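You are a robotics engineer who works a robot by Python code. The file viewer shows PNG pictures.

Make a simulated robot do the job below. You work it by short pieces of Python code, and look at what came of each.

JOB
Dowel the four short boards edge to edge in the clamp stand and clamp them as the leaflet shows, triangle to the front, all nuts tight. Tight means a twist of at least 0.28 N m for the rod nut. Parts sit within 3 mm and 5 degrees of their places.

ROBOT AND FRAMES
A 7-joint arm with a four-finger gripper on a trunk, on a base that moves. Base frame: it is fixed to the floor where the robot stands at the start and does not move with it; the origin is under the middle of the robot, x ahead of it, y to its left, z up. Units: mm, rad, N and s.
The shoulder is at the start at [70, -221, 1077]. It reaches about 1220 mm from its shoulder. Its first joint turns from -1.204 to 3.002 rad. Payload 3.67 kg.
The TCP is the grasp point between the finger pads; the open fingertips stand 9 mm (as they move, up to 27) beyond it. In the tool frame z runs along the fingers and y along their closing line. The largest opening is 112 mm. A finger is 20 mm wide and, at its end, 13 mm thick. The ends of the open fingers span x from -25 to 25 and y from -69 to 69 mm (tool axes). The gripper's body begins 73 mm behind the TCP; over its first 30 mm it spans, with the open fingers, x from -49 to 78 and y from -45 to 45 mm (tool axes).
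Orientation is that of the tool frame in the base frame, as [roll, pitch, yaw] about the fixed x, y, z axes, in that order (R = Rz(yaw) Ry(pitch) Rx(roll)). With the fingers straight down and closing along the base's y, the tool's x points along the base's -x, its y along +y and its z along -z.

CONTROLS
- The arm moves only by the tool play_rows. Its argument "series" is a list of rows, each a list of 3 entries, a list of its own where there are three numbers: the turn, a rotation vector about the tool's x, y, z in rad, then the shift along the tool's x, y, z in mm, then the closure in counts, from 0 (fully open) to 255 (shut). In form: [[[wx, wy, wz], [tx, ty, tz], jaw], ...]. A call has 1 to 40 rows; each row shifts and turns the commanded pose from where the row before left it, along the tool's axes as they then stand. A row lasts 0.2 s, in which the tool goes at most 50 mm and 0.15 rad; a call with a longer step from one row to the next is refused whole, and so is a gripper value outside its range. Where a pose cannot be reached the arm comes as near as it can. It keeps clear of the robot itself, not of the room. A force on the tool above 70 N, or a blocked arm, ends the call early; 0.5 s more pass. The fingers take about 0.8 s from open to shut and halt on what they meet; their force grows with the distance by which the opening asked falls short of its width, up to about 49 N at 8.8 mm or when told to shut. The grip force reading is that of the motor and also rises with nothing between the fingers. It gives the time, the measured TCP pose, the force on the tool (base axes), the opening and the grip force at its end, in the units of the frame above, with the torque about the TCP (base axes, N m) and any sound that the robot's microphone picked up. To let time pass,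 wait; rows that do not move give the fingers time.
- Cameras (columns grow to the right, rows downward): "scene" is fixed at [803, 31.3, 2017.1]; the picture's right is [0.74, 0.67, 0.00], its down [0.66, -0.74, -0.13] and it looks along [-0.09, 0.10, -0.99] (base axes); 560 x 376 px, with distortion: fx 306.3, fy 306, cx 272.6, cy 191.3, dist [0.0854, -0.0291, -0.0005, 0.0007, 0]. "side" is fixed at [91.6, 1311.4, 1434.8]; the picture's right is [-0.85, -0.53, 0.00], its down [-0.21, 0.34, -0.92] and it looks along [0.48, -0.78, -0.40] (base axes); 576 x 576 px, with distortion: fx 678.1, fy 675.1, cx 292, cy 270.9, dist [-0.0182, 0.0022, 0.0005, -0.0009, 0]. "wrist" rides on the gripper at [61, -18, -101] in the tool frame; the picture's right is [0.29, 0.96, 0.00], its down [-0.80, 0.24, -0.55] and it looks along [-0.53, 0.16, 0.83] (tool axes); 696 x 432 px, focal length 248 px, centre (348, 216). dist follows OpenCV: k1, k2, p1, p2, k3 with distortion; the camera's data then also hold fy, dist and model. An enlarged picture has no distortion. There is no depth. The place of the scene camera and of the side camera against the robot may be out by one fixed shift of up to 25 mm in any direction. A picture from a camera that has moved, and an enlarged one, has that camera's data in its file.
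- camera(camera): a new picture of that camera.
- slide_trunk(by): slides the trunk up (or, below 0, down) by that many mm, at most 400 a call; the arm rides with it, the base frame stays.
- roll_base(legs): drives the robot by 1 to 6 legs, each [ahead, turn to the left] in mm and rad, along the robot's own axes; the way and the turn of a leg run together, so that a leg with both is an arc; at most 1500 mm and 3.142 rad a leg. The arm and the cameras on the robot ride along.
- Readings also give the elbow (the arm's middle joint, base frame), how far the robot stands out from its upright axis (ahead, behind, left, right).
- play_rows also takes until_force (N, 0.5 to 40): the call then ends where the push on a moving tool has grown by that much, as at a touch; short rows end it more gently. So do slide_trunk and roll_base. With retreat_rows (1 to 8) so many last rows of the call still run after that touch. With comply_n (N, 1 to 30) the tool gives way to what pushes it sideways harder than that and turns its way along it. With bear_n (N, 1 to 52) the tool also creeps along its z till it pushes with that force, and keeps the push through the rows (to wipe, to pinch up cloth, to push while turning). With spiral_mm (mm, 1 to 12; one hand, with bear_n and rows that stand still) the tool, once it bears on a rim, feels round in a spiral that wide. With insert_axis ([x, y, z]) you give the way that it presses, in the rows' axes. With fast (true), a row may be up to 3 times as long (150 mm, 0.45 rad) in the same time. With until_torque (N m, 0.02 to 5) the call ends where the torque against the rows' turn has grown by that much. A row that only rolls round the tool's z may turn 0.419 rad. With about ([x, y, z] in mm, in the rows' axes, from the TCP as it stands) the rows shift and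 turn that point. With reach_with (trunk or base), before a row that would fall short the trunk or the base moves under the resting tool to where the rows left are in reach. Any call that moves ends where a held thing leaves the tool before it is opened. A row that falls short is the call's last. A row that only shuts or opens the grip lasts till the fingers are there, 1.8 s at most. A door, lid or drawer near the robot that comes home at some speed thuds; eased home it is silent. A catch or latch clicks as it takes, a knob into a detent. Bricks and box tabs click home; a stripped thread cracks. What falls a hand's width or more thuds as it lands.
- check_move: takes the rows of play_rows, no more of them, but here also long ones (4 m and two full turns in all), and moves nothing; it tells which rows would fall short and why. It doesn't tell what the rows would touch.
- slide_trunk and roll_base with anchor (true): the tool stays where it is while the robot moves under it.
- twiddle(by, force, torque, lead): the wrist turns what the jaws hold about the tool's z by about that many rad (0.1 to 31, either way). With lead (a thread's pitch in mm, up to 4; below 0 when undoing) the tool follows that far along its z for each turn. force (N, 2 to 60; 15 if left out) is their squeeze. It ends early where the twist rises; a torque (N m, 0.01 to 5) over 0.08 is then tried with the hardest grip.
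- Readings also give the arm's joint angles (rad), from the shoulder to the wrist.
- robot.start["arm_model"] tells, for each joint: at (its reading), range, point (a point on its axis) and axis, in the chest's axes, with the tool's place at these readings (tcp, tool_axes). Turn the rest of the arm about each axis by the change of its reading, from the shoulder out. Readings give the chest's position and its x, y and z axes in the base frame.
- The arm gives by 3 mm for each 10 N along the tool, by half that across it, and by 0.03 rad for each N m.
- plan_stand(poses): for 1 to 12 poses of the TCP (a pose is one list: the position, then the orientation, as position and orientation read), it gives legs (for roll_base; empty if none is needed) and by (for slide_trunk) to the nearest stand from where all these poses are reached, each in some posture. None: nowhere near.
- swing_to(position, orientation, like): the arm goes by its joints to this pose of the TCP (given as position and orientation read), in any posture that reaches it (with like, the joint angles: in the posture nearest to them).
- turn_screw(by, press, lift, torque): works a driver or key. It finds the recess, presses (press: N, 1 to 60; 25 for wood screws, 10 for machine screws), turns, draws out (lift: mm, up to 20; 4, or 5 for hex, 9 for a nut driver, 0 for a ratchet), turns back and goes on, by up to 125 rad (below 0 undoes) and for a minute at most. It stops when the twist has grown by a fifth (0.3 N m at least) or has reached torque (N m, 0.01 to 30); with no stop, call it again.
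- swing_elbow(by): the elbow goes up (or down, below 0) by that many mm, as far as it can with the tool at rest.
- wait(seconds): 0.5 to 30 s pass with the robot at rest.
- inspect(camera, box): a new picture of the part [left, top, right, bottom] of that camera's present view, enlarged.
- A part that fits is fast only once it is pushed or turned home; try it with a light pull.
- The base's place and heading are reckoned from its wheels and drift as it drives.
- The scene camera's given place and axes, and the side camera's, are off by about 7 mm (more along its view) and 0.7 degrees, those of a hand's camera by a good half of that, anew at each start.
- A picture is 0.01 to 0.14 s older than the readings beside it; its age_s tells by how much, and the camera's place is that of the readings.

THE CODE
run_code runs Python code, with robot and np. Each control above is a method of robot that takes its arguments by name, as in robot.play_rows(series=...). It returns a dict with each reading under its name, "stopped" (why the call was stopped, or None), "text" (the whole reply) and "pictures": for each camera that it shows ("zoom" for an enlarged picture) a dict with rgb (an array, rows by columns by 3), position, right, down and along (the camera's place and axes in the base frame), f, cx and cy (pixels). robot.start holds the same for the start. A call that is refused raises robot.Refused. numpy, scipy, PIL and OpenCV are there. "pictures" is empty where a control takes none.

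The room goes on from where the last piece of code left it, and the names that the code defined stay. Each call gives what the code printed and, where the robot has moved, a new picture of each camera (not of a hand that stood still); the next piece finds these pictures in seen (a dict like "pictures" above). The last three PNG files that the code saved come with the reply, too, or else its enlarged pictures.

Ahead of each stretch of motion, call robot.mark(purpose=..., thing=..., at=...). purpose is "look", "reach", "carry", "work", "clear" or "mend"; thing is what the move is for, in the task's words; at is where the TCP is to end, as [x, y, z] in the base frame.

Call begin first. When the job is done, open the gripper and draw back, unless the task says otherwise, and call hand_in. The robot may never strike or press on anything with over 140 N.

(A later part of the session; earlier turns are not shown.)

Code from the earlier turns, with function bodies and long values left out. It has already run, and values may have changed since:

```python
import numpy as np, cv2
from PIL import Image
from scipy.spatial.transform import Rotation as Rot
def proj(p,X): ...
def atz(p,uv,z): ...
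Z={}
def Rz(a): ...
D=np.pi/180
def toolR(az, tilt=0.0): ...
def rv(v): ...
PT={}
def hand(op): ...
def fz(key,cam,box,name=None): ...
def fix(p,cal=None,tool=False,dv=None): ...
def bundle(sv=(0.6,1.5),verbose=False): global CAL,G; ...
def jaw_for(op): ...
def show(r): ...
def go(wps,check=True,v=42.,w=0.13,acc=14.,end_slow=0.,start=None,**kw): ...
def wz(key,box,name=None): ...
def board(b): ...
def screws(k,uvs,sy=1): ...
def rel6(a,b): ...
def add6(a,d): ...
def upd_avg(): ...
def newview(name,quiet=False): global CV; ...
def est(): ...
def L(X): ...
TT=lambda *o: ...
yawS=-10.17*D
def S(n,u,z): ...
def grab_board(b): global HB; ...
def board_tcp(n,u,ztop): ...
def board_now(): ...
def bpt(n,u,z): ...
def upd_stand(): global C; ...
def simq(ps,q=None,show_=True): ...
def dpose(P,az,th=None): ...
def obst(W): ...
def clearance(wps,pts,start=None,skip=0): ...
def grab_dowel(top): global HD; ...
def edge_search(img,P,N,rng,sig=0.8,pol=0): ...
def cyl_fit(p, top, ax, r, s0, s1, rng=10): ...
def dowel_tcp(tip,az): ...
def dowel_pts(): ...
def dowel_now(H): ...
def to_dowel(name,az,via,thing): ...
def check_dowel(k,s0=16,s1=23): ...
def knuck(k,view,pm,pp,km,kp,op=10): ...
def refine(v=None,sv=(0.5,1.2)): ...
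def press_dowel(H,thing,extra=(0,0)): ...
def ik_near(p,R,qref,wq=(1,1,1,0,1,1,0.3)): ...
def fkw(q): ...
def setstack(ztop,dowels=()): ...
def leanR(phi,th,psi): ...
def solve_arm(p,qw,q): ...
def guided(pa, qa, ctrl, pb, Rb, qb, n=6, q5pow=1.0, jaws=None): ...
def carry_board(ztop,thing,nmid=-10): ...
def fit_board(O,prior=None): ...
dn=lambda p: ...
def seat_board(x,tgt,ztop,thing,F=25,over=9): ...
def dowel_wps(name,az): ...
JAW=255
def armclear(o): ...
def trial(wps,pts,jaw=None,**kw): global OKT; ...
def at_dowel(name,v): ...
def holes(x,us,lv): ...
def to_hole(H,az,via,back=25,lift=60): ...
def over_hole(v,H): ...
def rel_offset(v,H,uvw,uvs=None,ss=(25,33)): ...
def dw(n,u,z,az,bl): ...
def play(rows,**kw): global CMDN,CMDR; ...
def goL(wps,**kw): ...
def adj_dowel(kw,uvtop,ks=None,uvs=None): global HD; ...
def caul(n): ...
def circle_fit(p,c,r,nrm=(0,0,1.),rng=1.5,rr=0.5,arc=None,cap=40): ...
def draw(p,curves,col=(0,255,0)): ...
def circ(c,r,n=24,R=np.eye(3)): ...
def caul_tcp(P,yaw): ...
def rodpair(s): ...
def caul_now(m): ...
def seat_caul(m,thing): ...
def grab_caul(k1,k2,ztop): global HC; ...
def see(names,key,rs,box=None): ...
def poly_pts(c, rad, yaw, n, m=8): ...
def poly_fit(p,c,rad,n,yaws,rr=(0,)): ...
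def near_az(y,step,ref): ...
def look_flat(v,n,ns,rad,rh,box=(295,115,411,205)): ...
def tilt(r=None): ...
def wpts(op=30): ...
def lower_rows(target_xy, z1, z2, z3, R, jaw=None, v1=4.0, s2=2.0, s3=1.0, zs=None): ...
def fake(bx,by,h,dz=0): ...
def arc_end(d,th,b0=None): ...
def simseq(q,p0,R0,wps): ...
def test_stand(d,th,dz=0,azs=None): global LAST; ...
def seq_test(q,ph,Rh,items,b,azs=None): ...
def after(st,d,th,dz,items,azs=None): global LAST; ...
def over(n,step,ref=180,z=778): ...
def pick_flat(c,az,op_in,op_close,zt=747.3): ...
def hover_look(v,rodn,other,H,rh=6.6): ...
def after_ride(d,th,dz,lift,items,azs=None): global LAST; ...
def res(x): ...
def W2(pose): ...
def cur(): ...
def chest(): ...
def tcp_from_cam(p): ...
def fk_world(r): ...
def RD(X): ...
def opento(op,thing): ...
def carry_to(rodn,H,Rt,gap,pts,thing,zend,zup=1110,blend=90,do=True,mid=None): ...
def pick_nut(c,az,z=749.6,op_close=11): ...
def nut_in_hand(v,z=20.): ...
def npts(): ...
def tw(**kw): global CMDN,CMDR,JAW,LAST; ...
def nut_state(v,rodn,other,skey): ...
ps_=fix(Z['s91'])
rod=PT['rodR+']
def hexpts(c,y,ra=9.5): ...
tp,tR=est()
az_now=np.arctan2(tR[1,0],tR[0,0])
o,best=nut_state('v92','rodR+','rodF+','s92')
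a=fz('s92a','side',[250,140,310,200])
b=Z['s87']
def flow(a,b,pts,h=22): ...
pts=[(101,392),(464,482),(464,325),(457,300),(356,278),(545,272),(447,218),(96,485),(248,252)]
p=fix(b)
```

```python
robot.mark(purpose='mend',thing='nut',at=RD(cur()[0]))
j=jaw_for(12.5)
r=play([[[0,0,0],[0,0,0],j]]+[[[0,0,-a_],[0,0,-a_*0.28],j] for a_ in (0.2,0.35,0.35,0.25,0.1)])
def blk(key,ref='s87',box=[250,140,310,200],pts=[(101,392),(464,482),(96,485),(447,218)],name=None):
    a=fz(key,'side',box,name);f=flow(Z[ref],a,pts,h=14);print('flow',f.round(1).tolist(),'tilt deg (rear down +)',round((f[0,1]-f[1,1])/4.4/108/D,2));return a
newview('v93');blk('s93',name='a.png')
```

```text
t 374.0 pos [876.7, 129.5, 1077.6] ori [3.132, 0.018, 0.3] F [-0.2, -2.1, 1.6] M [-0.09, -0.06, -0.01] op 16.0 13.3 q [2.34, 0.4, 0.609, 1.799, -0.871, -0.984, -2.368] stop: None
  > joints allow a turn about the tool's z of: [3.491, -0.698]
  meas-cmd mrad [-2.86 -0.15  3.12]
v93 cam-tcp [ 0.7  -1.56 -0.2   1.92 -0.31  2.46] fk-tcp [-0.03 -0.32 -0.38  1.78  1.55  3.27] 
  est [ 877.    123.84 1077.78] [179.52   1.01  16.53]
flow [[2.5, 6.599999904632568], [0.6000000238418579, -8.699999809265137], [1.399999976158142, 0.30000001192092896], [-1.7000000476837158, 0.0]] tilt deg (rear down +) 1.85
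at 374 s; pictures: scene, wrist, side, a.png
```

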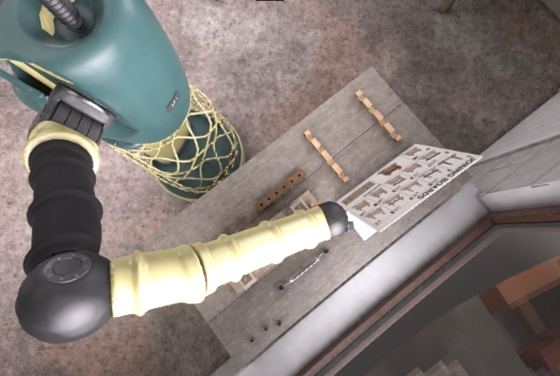

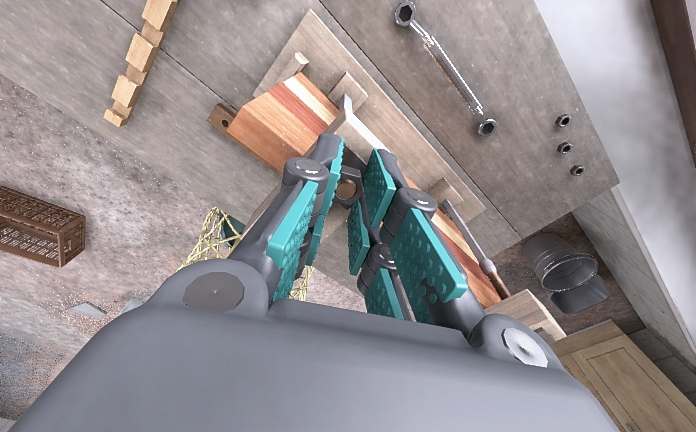

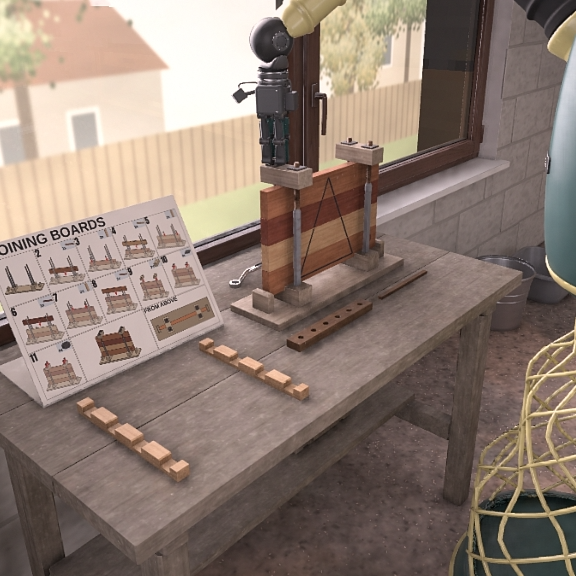

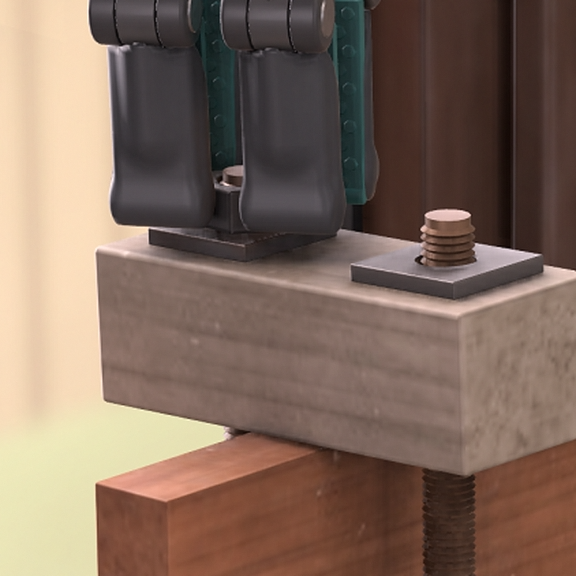

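```python
def roll_rows(ang,j,lead=1.75,step=0.4):
    n=int(np.ceil(abs(ang)/step))+1;w=np.minimum(1,np.minimum(np.arange(n)+.55,np.arange(n)[::-1]+.45));w=w/w.sum()*ang
    return [[[0,0,round(float(x),4)],[0,0,round(float(x*lead/2/np.pi),4)],j] for x in w]
tp,tR=est();az_now=np.arctan2(tR[1,0],tR[0,0]);ax=PT['rodR+'][:2]+[0.5,0.2]
# open, swing back by 120 deg while setting the hand upright over the rod
n=7;Rs=[toolR(az_now-120*D*s) for s in np.cumsum([.5,1,1,1,1,1,.5])/6]
rows=[[[0,0,0],[0,0,0],jaw_for(26)]];cp,cR=tp,tR
for i,R_ in enumerate(Rs):
    pn=tp+(np.r_[ax,1077.2]-tp)*min(1,(i+1)/4);rows.append([[float(x) for x in Rot.from_matrix(cR.T@R_).as_rotvec()],[float(x) for x in cR.T@(pn-cp)],jaw_for(26)]);cp,cR=pn,R_
print(np.array([r_[0] for r_ in rows]).round(3))
```

```text
[[0.   0.   0.  ]
 [0.01 0.02 0.17]
 [0.   0.   0.35]
 [0.   0.   0.35]
 [0.   0.   0.35]
 [0.   0.   0.35]
 [0.   0.   0.35]
 [0.   0.   0.17]]
at 374 s; pictures: none, as the robot has not moved
```

```python
def regrip_rows(ang,target,jopen):
    # first row: upright + centre + a little of the roll; then pure roll
    tp,tR=est();az_now=np.arctan2(tR[1,0],tR[0,0]);a0=np.sign(ang)*min(0.13,abs(ang));R1=toolR(az_now-a0)
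    rows=[[[float(x) for x in Rot.from_matrix(tR.T@R1).as_rotvec()],[float(x) for x in tR.T@(np.array(target)-tp)],jopen]]
    rest=ang-a0
    if abs(rest)>1e-3:
        n=int(np.ceil(abs(rest)/0.41+0.5));w=np.r_[np.ones(n-1),0.5];w=w/w.sum()*rest
        rows+=[[[0,0,round(float(x),4)],[0,0,0],jopen] for x in w]
    return rows
rows=[[[0,0,0],[0,0,0],jaw_for(26)]]+regrip_rows(120*D,np.r_[ax,1077.2],jaw_for(26))
r=play(rows);newview('v94');blk('s94',name='b.png')
r=play([[[0,0,0],[0,0,0],j]]+roll_rows(-2.0,j));newview('v95');blk('s95',name='a.png')
```

```text
t 376.4 pos [874.8, 128.8, 1076.5] ori [3.137, 0.006, -1.796] F [-0.5, -0.7, 0.3] M [0.01, 0.0, 0.0] op 25.7 0.0 q [2.506, 0.052, 0.229, 1.815, -0.26, -0.726, -0.74] stop: None
  > joints allow a turn about the tool's z of: [1.396, -2.793]
  meas-cmd mrad [5.32 2.84 1.71]
v94 cam-tcp [-1.66 -1.81  1.59  2.36 -0.18  0.56] fk-tcp [-0.75  0.24  0.08  2.87  0.82 -1.01] 
  est [ 875.76  123.16 1075.95] [ 179.84    0.33 -103.44]
flow [[2.299999952316284, 6.099999904632568], [0.4000000059604645, -8.300000190734863], [1.100000023841858, 0.30000001192092896], [-3.700000047683716, 0.10000000149011612]] tilt deg (rear down +) 1.74
t 378.4 pos [876.2, 129.6, 1077.0] ori [3.138, 0.002, 0.209] F [1.4, -2.0, 0.7] M [-0.15, -0.07, -0.07] op 16.3 14.8 q [2.354, 0.391, 0.592, 1.812, -0.866, -0.955, -2.281] stop: None
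  > joints allow a turn about the tool's z of: [3.491, -0.873]
  meas-cmd mrad [-5.5   1.04  6.7 ]
v95 cam-tcp [ 0.23 -1.34 -0.81 -0.27 -0.18  1.3 ] fk-tcp [-1.2  -0.81 -0.5  -0.81  0.52 -1.32] 
  est [ 876.01  123.92 1077.43] [179.77   0.11  11.43]
flow [[2.299999952316284, 0.20000000298023224], [0.30000001192092896, 0.5], [1.2000000476837158, 0.30000001192092896], [-1.7000000476837158, 0.0]] tilt deg (rear down +) -0.04
at 378 s; pictures: scene, wrist, side, b.png, a.png
```

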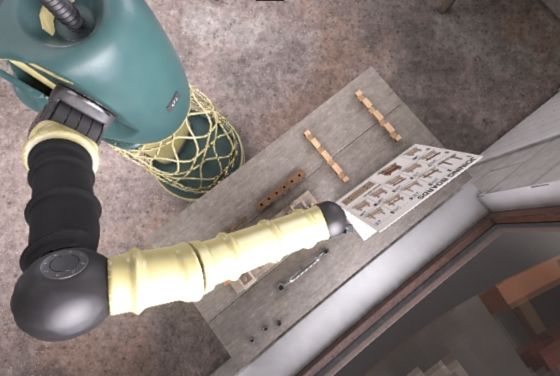

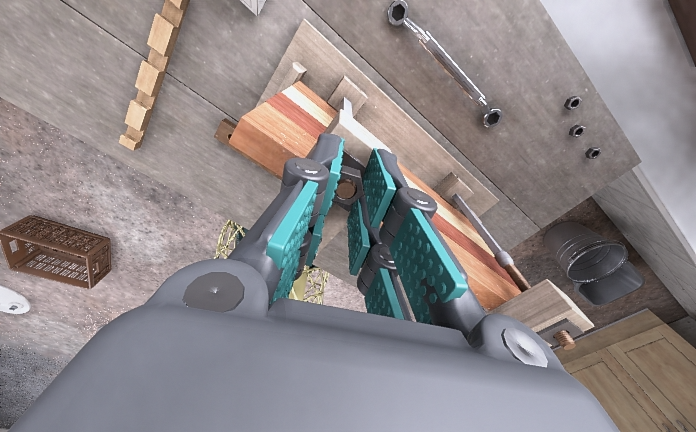

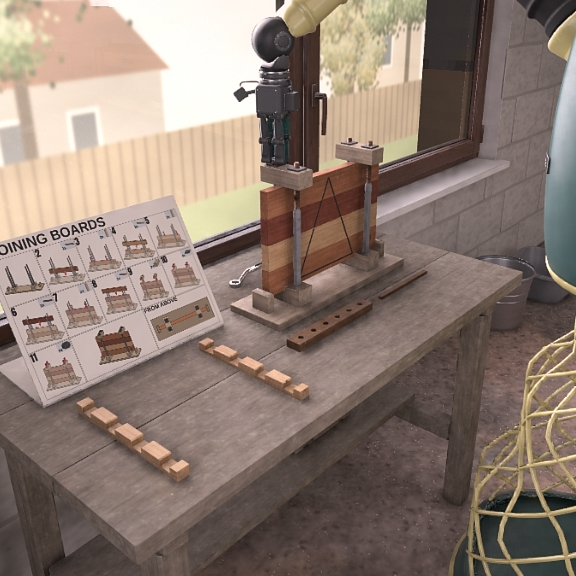

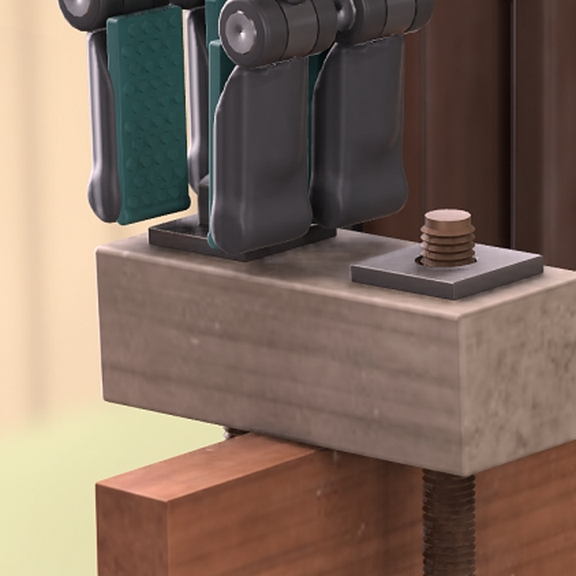

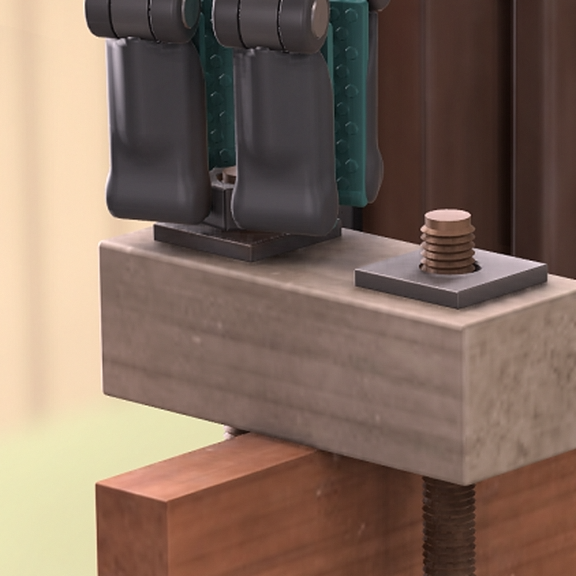

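```python
tp,tR=est()
g,Rg,az=over('nu1',60,297,z=782);print(az/D)
wps=[(tp+[0,0,45],tR,18,None),(np.r_[g[:2],1110],Rg,130,jaw_for(33)),(g,Rg,0,None)]
o,cl=trial(wps,hand(33),v=42);print('final arm',armclear(simq([(np.r_[g[:2],747],Rg)]*2,o[-1,:7],False)),'rel',(Rz(-0.258)@(g-[134.6,68.9,0])).round())
if OKT:
    opento(30,'nut')
    robot.mark(purpose='reach',thing='nut',at=RD([g[0],g[1],750.]))
    r=goL(wps,v=42);tilt();c,y=look_flat('v96','nu1',6,9.5,6.2);blk('s96',name='b.png')
```

```text
297.49999999999994
rows 21 ik err 0.0006 max dq 0.07 margin [0.51 0.8  1.96 0.71 2.   0.96 0.71] arm clear 84 
 end [   1.92    0.6     0.25    1.32   -0.71   -0.7    -1.72    0.    729.06 -307.41 1352.1 ] 
 [11, 20, 32, 37, 36, 36, 39, 44, 53, 57, 64, 73, 83, 95, 103, 99, 97, 96, 97, 99, 103, 108, 114, 121, 127, 134, 140, 145, 151, 154, 156, 157, 159, 159, 157, 156, 154, 154, 154, 154, 154, 146, 131, 116, 101, 86, 71, 56, 41, 35]
final arm 68.45997710208454 rel [ 811. -515.  782.]
t 379.2 pos [875.7, 130.9, 1077.5] ori [-3.14, 0.001, 0.205] F [0.14, -0.7, 0.01] M [0.04, 0.02, 0.04] op 30.6 0.2 q [2.354, 0.393, 0.592, 1.812, -0.862, -0.955, -2.279] stop: None
  > joints allow a turn about the tool's z of: [3.491, -0.873]
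  meas-cmd mrad [-0.21  1.07  2.7 ]
t 383.8 pos [1052.1, -214.1, 780.3] ori [-3.14, 0.001, -1.079] F [-0.6, -0.9, 0.3] M [0.02, -0.01, 0.0] op 32.3 0.1 q [1.927, 0.606, 0.248, 1.325, -0.712, -0.702, -1.721] stop: None
  > joints allow a turn about the tool's z of: [5.76, -1.396]
  meas-cmd mrad [ 1.64 -0.94  2.29]
  rows 21 err [-0.95  0.47 -1.7 ] [ 1.62 -0.95  2.3 ]
chest [133.1, 67.9, 1234.3] roll,pitch,yaw mrad [ 0.68  0.17 -3.05] elbow [730.9, -301.4, 1353.4] out [879.0, 280.0, 300.0, 599.0]
v96 cam-tcp [-0.09 -2.11 -1.07 -1.   -1.98  0.16] fk-tcp [-0.37 -0.92 -0.94 -2.32 -1.07 -0.12] 
  est [1049.91 -221.48  780.97] [-179.97    0.12  -62.37]
nu1 seen - known [-0.26  0.88  0.  ] hole r 6.31 yaw 56.0 apothem 9.6 scores 5.7 3.7
flow [[2.4000000953674316, 0.20000000298023224], [0.30000001192092896, 0.5], [1.2000000476837158, 0.4000000059604645], [-0.10000000149011612, -0.0]] tilt deg (rear down +) -0.04
at 384 s; pictures: scene, wrist, side, a.png, b.png
```

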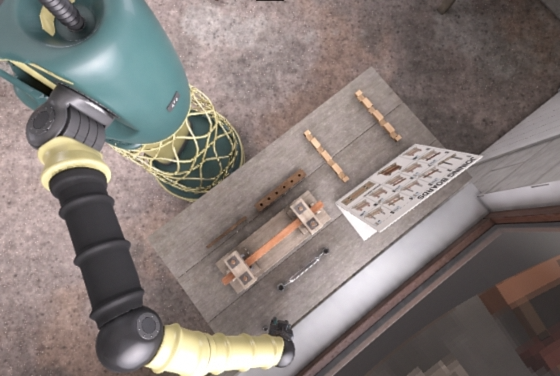

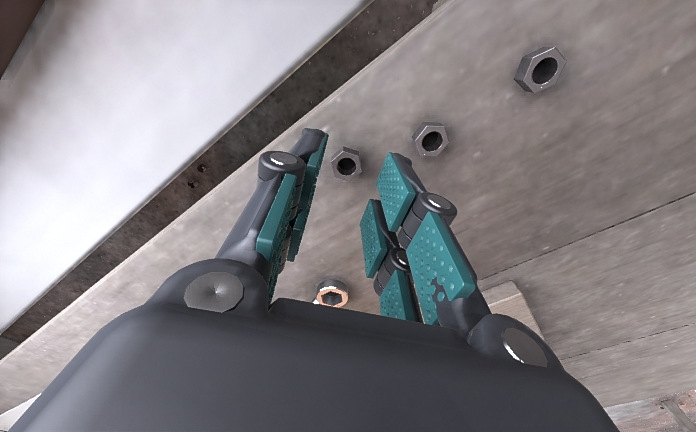

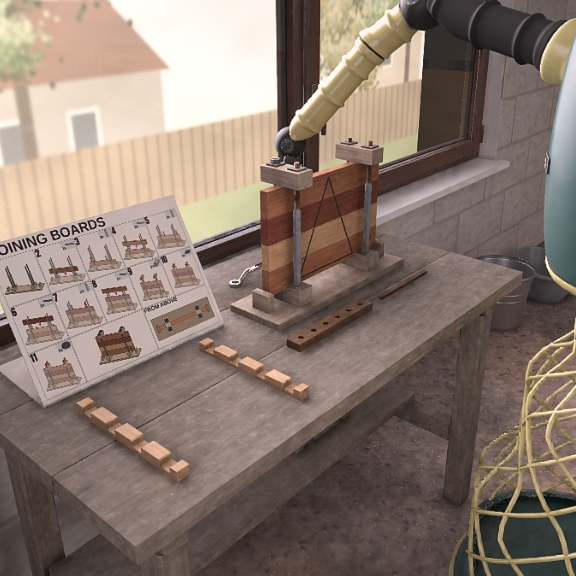

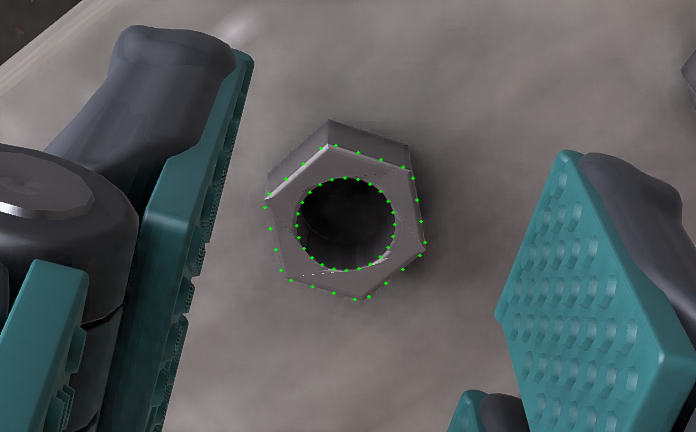

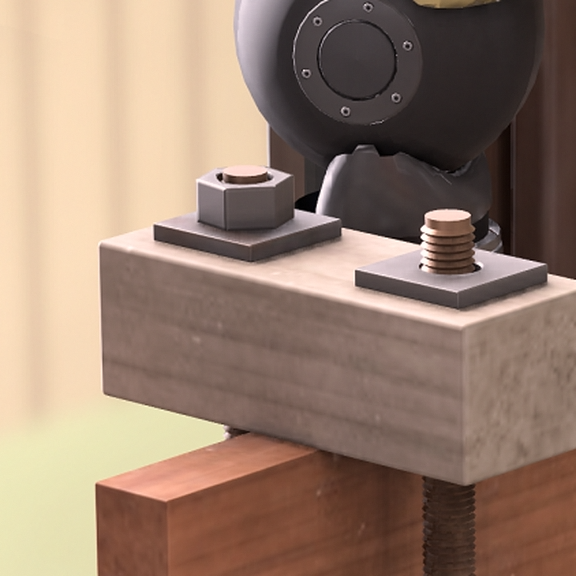

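```python
r=pick_nut(c,297*D,z=749.3);HN,yn=nut_in_hand('v97',z=20.5)
```

```text
t 385.8 pos [1052.7, -215.3, 749.4] ori [-3.14, 0.003, -1.087] F [-0.1, 0.1, -0.4] M [0.0, 0.02, -0.01] op 32.3 0.1 q [1.868, 0.599, 0.262, 1.286, -0.702, -0.679, -1.726] stop: None
  > joints allow a turn about the tool's z of: [5.76, -1.396]
  meas-cmd mrad [4.61 0.94 4.15]
t 386.8 pos [1052.5, -215.5, 748.9] ori [-3.139, -0.004, -1.086] F [0.4, -0.01, 0.07] M [0.03, -0.04, -0.01] op 15.9 23.6 q [1.869, 0.595, 0.257, 1.292, -0.707, -0.672, -1.717] stop: None
  > joints allow a turn about the tool's z of: [5.76, -1.396]
  meas-cmd mrad [-2.7  -3.45  3.77]
v97 cam-tcp [-1.48  0.53 -0.35 -2.9  -1.39  2.87] fk-tcp [-1.43 -1.83 -0.24 -1.71 -0.21  1.52] 
  est [1049.42 -222.42  749.09] [-179.94   -0.2   -62.85]
nut in tool (array([-0.63,  0.01, 20.5 ]), np.float64(6.379633973367062), np.float64(3.6419281017695844)) yaw 0.0 9.6
at 387 s; pictures: scene, wrist, side, a.png
```

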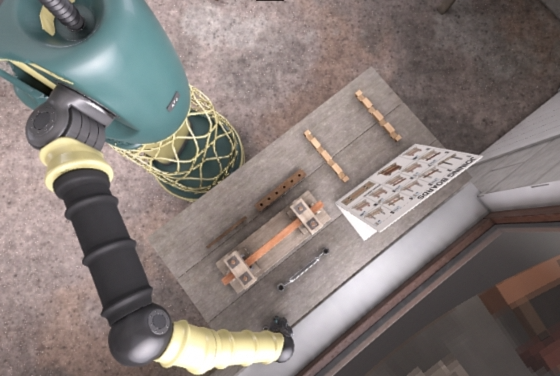

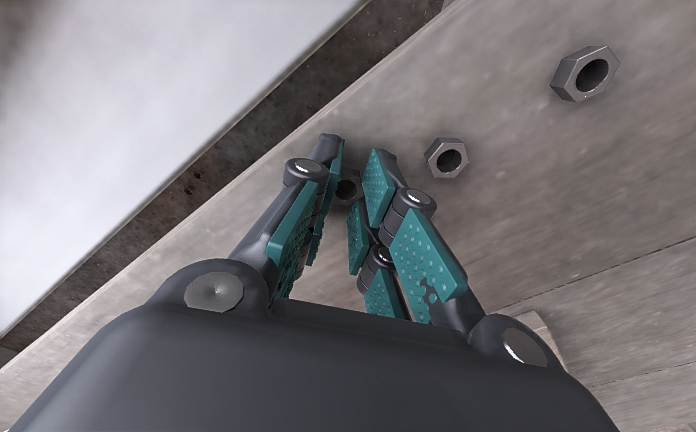

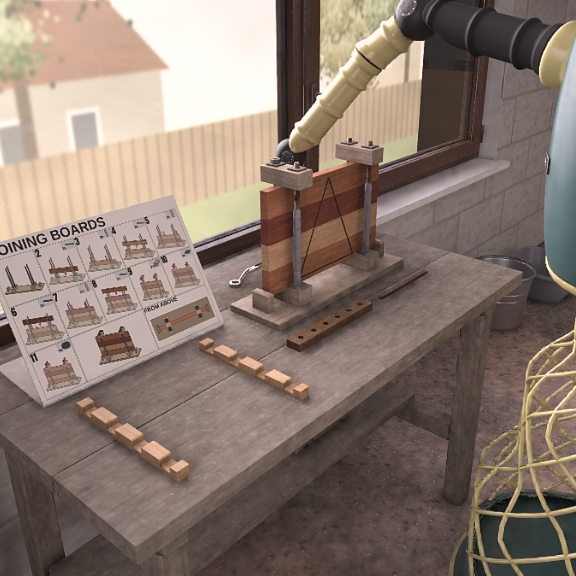

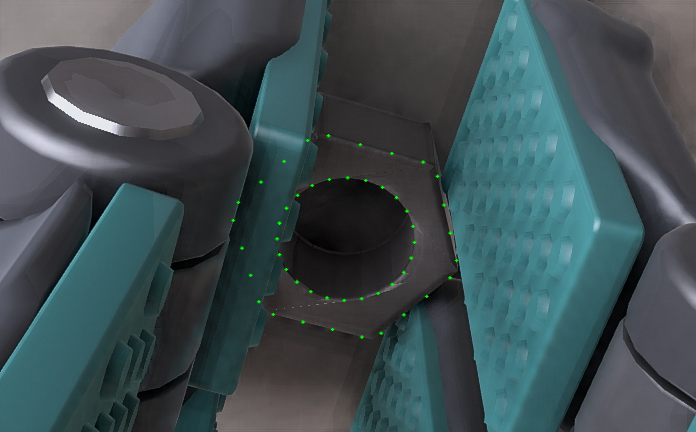

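```python
HB=np.array([0,0,28.8]);Rn=toolR(297*D)
def ref_look(v,rodn,other):
    newview(v);tp,tR=est();uv=proj(fix(Z[v]),PT[other])[0];u0=np.clip(uv[0]-70,0,696-140);v0=np.clip(uv[1]-43,0,432-87)
    b=fix(wz(v+'o',[u0,v0,u0+140,v0+87]));o3=circle_fit(b,PT[other],4.95,rng=3,rr=0.15);d=o3[0]-PT[other]
    print(other,d,np.round(o3[1:],2),'rod in tool',tR.T@(PT[rodn]+d-tp))
    c_=fix(wz(v+'y',[300,140,400,202]))
    Image.fromarray(np.hstack([draw(b,[circ(o3[0],o3[1])]),draw(c_,[circ(PT[rodn]+d,5,12)])])).save('a.png');return PT[rodn]+d
if carry_to('rodF+',HB,Rn,13,npts(),'nut',1084.,blend=110,zup=1115):
    rc=ref_look('v98','rodF+','rodR+');fz('s98','side',[262,135,322,195],'b.png')
```

```text
rows 23 ik err 0.0007 max dq 0.07 margin [0.38 0.59 2.16 0.57 2.15 0.98 1.29] arm clear 72 
 end [   2.55    0.19    0.4     1.94   -0.54   -0.77   -1.15    0.    578.   -133.21 1643.15] 
 [7, 22, 37, 52, 67, 81, 96, 111, 126, 141, 153, 153, 153, 153, 153, 155, 156, 159, 163, 166, 165, 164, 161, 156, 150, 143, 136, 128, 119, 112, 105, 101, 98, 97, 96, 95, 94, 96, 99, 91, 81, 72, 66, 59, 51, 46, 45, 46, 44, 39, 32, 18, 12]
t 392.0 pos [815.9, 140.5, 1099.9] ori [3.138, 0.001, -1.087] F [-0.3, -0.1, 0.6] M [0.02, -0.01, 0.04] op 15.9 23.7 q [2.548, 0.188, 0.401, 1.932, -0.539, -0.78, -1.15] stop: None
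  > joints allow a turn about the tool's z of: [2.094, -2.269]
  meas-cmd mrad [-0.77  3.66  3.01]
  rows 23 err [-0.75  0.58 -0.55] [-0.75  3.65  3.03]
chest [133.3, 68.0, 1235.9] roll,pitch,yaw mrad [ 0.29  0.27 -2.96] elbow [582.5, -128.7, 1641.9] out [753.0, 280.0, 300.0, 385.0]
v98 cam-tcp [-0.65 -2.67 -0.93 -0.47 -1.36  1.56] fk-tcp [ 0.53 -2.48 -1.06  0.27  1.1   0.07] 
  est [ 817.79  135.57 1100.56] [179.79   0.06 -62.86]
rodR+ [0.86 1.29 0.  ] [5.02 5.83] rod in tool [ 0.19 -0.19 41.91]
at 392 s; pictures: scene, wrist, side, a.png, b.png
```

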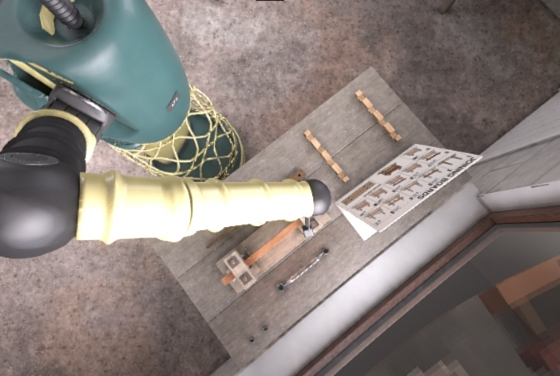

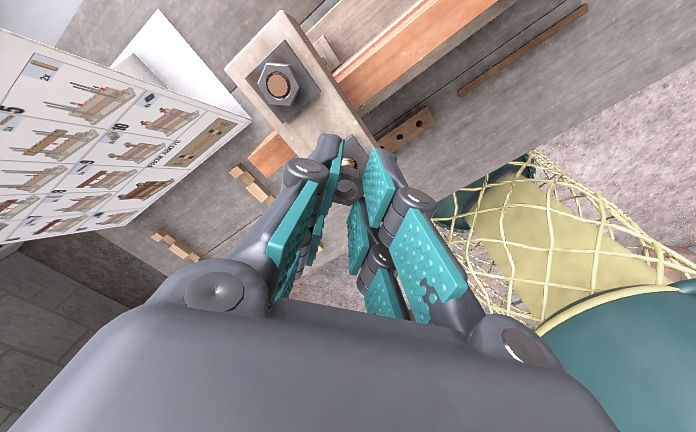

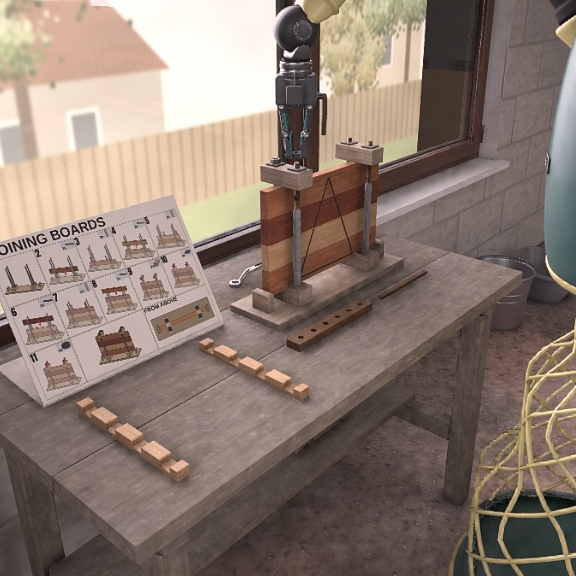

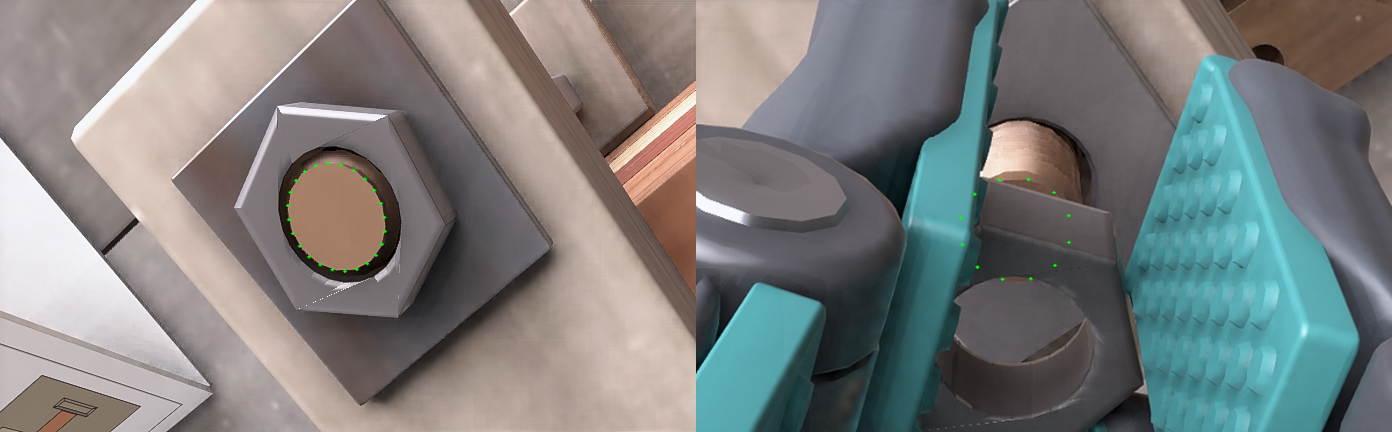

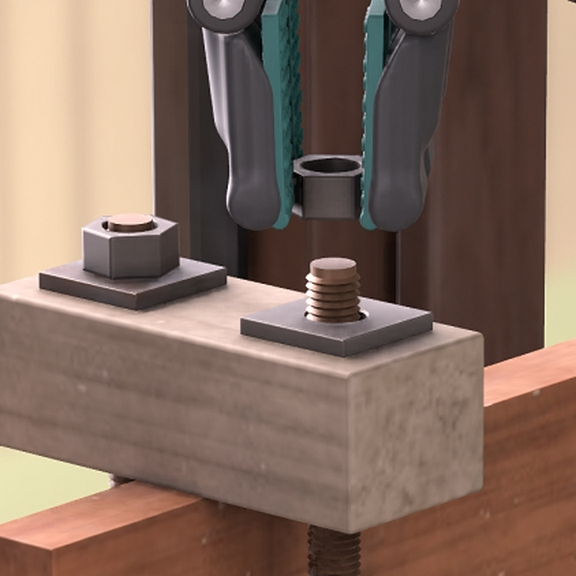

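```python
rows=lower_rows(rc[:2],1091,1088,1080.5,Rn,v1=3,s2=1.0,s3=0.75)
r=play(rows,until_force=4);rc=ref_look('v99','rodF+','rodR+');fz('s99','side',[275,148,315,188],'b.png')
```

```text
t 395.0 pos [817.3, 140.9, 1086.5] ori [3.141, -0.004, -1.092] F [-0.6, -1.2, 0.3] M [-0.02, 0.0, 0.0] op 15.9 23.9 q [2.532, 0.178, 0.391, 1.937, -0.546, -0.752, -1.138] stop: stopped in row 12: the force on the tool changed by as much as was asked; the commanded pose now lies on the row's line, as far along as the tool got
  > joints allow a turn about the tool's z of: [2.094, -2.269]
  > stopped in row 12: the force on the tool changed by as much as was asked; the commanded pose now lies on the row's line, as far along as the tool got
  meas-cmd mrad [-4.36  1.56 -0.26]
v99 cam-tcp [ 0.54 -1.07 -0.8   0.59 -0.73  1.22] fk-tcp [ 1.02 -1.18 -0.37 -0.14 -1.47  2.76] 
  est [ 818.58  135.02 1086.89] [179.97  -0.19 -63.19]
rodR+ [0.87 0.61 0.  ] [4.97 5.87] rod in tool [-0.18  0.7  28.24]
at 395 s; pictures: scene, wrist, side, a.png, b.png
```

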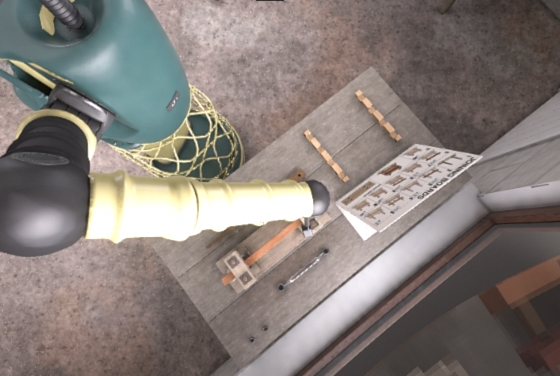

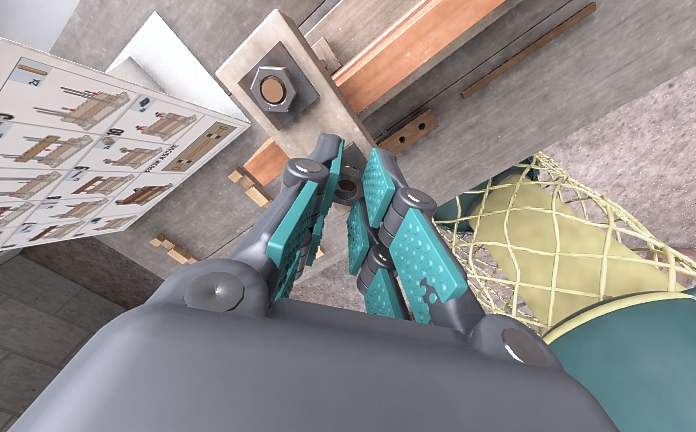

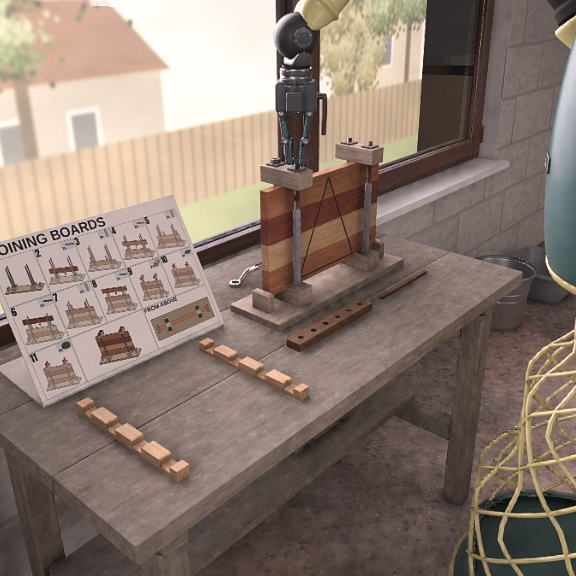

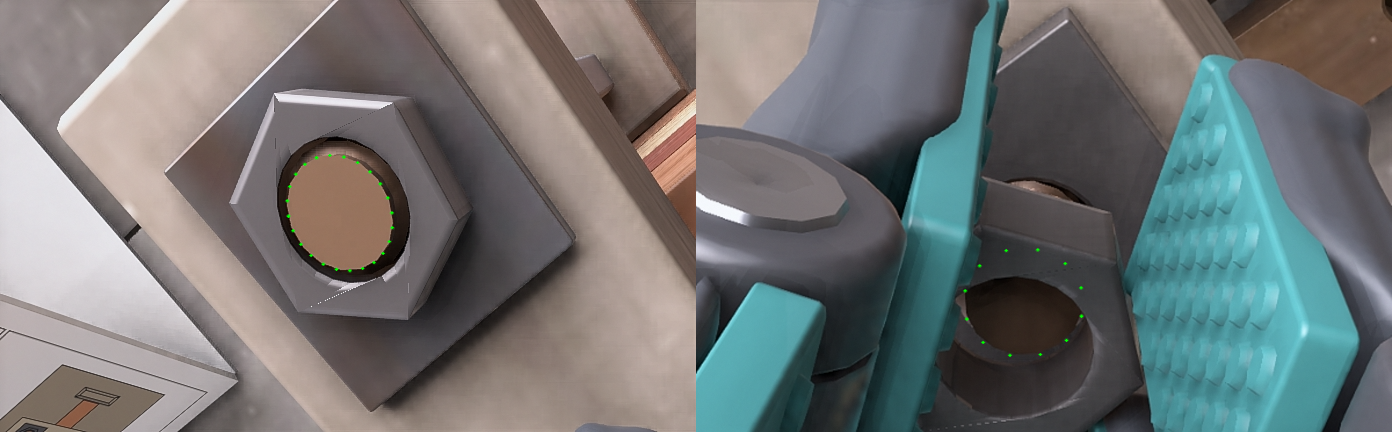

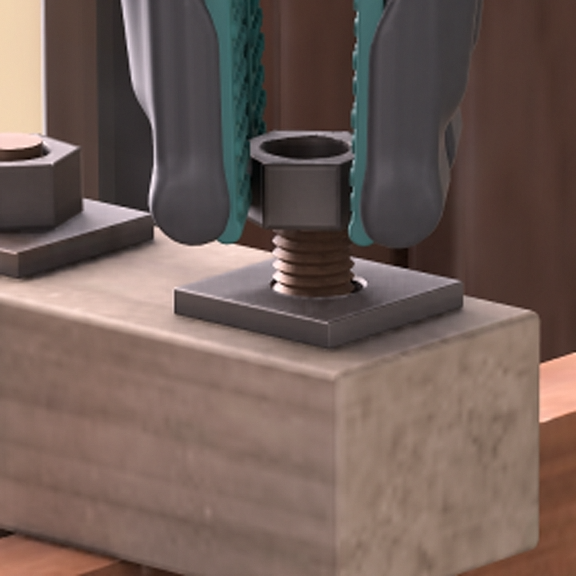

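```python
rows=[[[0,0,0],[-0.15,0.9,0],JAW],[[0,0,0],[0,0,0.3],JAW]]+[[[0,0,0],[0,0,0.75],JAW]]*7
r=play(rows,until_force=4);rc=ref_look('v100','rodF+','rodR+');fz('s100','side',[275,148,315,188],'b.png')
```

```text
t 396.7 pos [817.1, 139.7, 1083.8] ori [3.141, -0.005, -1.092] F [0.2, -3.5, 0.0] M [-0.08, 0.02, 0.0] op 15.9 24.3 q [2.531, 0.176, 0.389, 1.939, -0.548, -0.747, -1.136] stop: stopped in row 6: the force on the tool changed by as much as was asked; the commanded pose now lies on the row's line, as far along as the tool got
  > joints allow a turn about the tool's z of: [2.094, -2.269]
  > stopped in row 6: the force on the tool changed by as much as was asked; the commanded pose now lies on the row's line, as far along as the tool got
  meas-cmd mrad [-5.25  1.11 -0.26]
v100 cam-tcp [-1.49 -0.75 -0.05  0.17 -0.68  2.78] fk-tcp [ 0.54 -1.56 -1.39  1.14 -1.14  3.15] 
  est [ 818.01  134.58 1084.28] [179.99  -0.25 -63.23]
rodR+ [1.01 0.55 0.  ] [4.96 5.87] rod in tool [-0.23 -0.09 25.63]
at 397 s; pictures: scene, wrist, side, a.png, b.png
```

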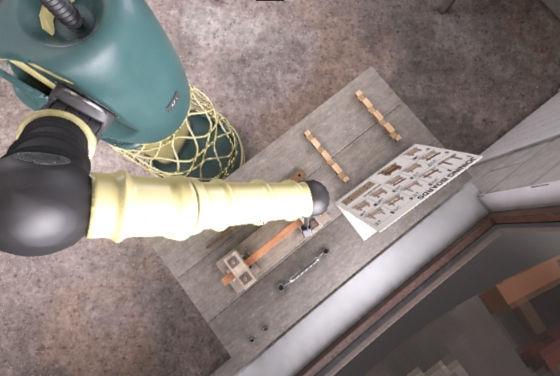

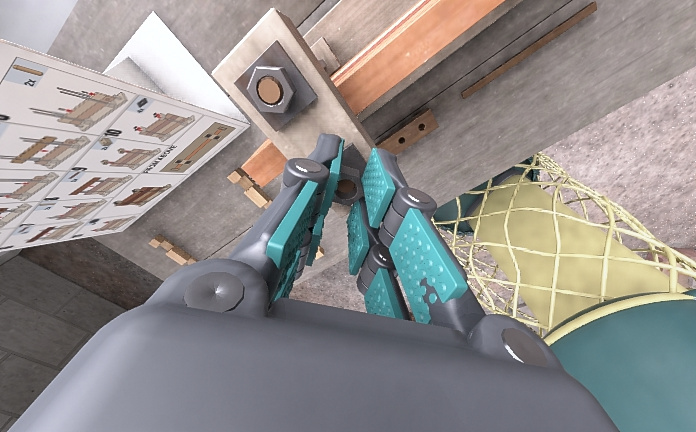

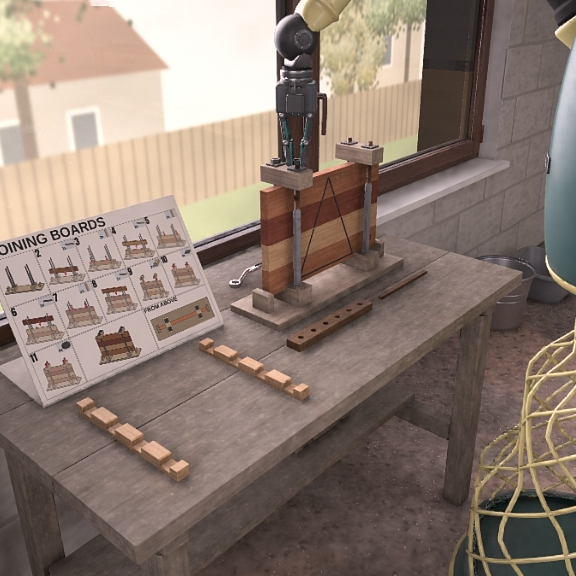

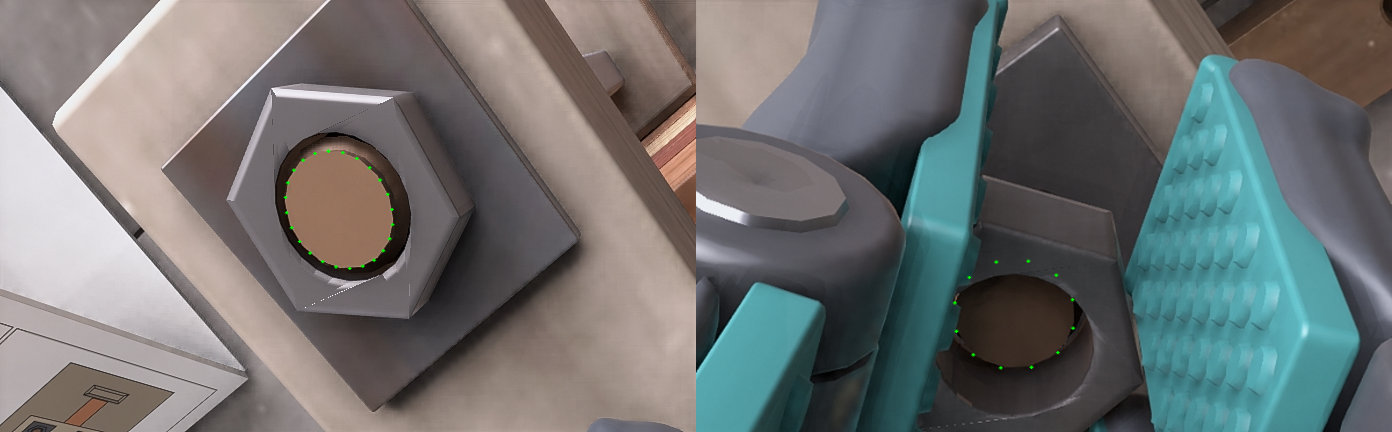

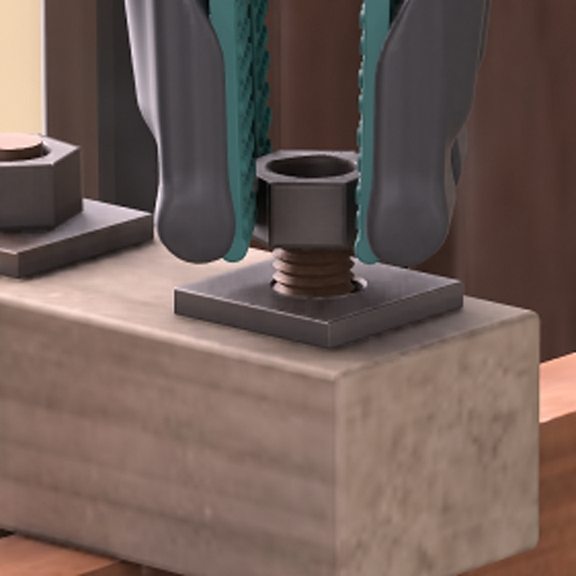

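```python
tp=cur()[0];robot.mark(purpose='work',thing='nut',at=RD(tp-[0,0,8]))
r=tw(by=26.5,lead=1.75,force=15);print(r['text'][-300:])
def nut_look(v,rodn):
    newview(v);tp,tR=est();p=fix(wz(v+'y',[300,150,400,212]));o=circle_fit(p,PT[rodn]+[.6,.3,0],5.0,rng=2,rr=0.1);print('rod',o[0]-PT[rodn],np.round(o[1:],2),'in tool',tR.T@(o[0]-tp))
    best=max((poly_fit(p,o[0]+[0,0,dz],9.45,6,np.arange(0,60,1.5)*D)+(dz,) for dz in np.arange(-4,7,0.25)));print('nut top above rod top',best[3],'yaw',best[1]/D,'score',round(best[0],2),'nut top in tool z',(tR.T@(o[0]+[0,0,best[3]]-tp))[2],'hand az mod 60',np.arctan2(tR[1,0],tR[0,0])/D%60)
    Image.fromarray(draw(p,[circ(o[0],o[1]),poly_pts(o[0]+[0,0,best[3]],9.45,best[1],6,4)[0]])).save('a.png');return o[0],best
rc,best=nut_look('v101','rodF+');blk('s101',name='b.png')
```

```text
t 460.0 pos [816.9, 139.5, 1080.0] ori [3.134, 0.002, -2.866] F [0.16, -0.33, -0.35] M [-0.01, 0.01, -0.01] op 24.5 0.0 q [2.613, -0.157, 0.119, 1.946, 0.134, -0.653, 0.052] stop: None
  > fingers rolled: 20.595
  > strokes: 8
 1659.5]
trunk travel left (down, up): [-683.0, 157.0]
robot x, y, heading: [134.6, 68.8, 0.258]
stands out: [739.0, 280.0, 300.0, 300.0]
chest position: [133.2, 67.9, 1235.9]
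chest axes: [[0.9677, 0.2522, -0.0002], [-0.2522, 0.9677, 0.0003], [0.0002, -0.0003, 1.0]]
fingers rolled: 20.595
strokes: 8
v101 cam-tcp [-0.63 -0.55  0.94 -1.26 -1.12 -1.06] fk-tcp [ 0.05  1.04 -0.25  0.35  1.   -3.2 ] 
  est [ 817.41  133.95 1079.77] [ 179.55    0.12 -164.67]
rod [ 1.23 -0.27  0.  ] [4.92 6.26] in tool [-0.76 -0.45 21.12]
nut top above rod top 0.25 yaw 14.999999999999998 score 3.5 nut top in tool z 20.87155040990743 hand az mod 60 15.325619155698945
flow [[2.4000000953674316, 0.20000000298023224], [0.30000001192092896, 0.5], [1.2000000476837158, 0.30000001192092896], [-41.599998474121094, 40.599998474121094]] tilt deg (rear down +) -0.04
at 460 s; pictures: scene, wrist, side, a.png, b.png
```

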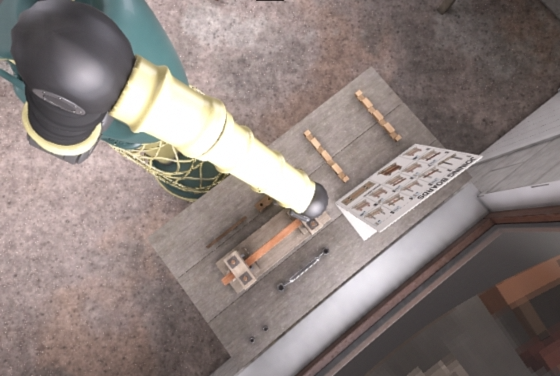

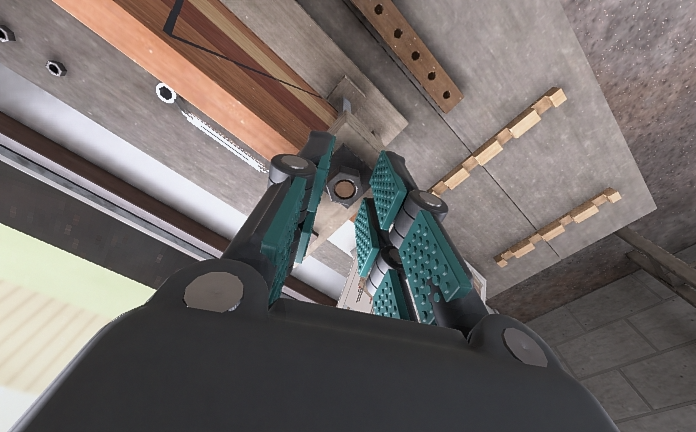

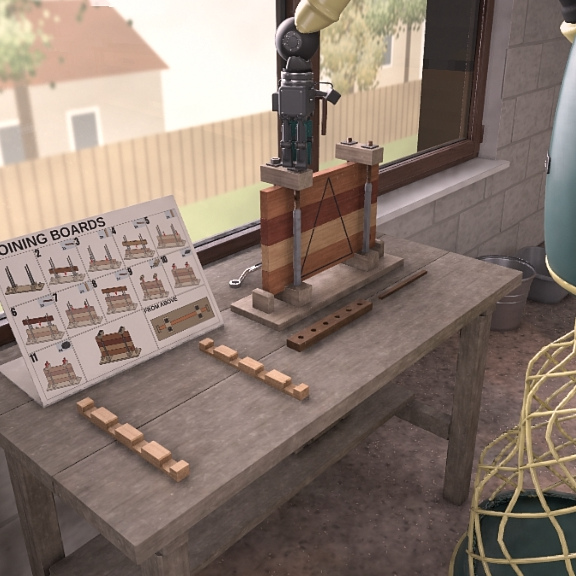

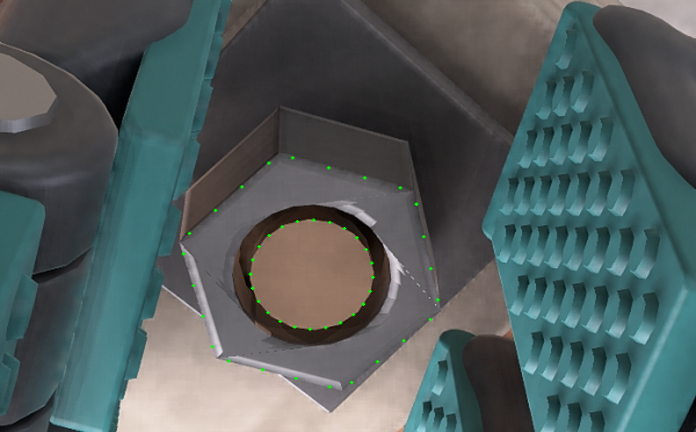

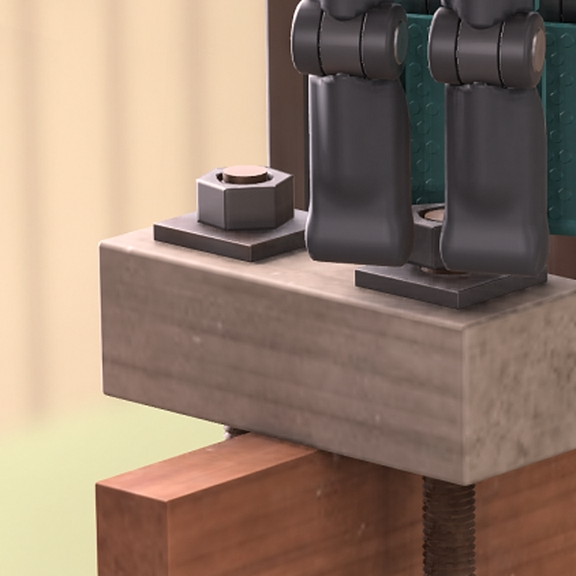

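```python
r=tw(by=9.5,lead=1.75,force=15,torque=0.42)
rc,best=nut_look('v102','rodF+');blk('s102',name='b.png')
```

```text
t 509.6 pos [816.7, 139.5, 1078.7] ori [-3.127, 0.003, 0.189] F [-0.23, 0.29, 0.04] M [0.03, 0.02, -0.04] op 24.2 0.0 q [2.4, 0.398, 0.611, 1.941, -0.887, -0.906, -2.161] stop: None
  > fingers rolled: 9.495
  > strokes: 7
v102 cam-tcp [ 0.89 -1.39  1.72  0.51 -1.36  0.13] fk-tcp [ 1.88 -0.8  -0.48 -0.42 -0.29 -1.57] 
  est [ 817.84  134.63 1078.3 ] [-179.16    0.2    10.31]
rod [0.23 0.65 0.  ] [4.95 4.26] in tool [-0.48 -0.   19.65]
nut top above rod top -2.5 yaw 25.5 score 2.93 nut top in tool z 22.15095975918031 hand az mod 60 10.31061812939636
flow [[0.5, -4.0], [-1.7000000476837158, 3.5999999046325684], [-0.8999999761581421, 0.30000001192092896], [-31.600000381469727, 50.400001525878906]] tilt deg (rear down +) -0.91
at 510 s; pictures: scene, wrist, side, a.png, b.png
```

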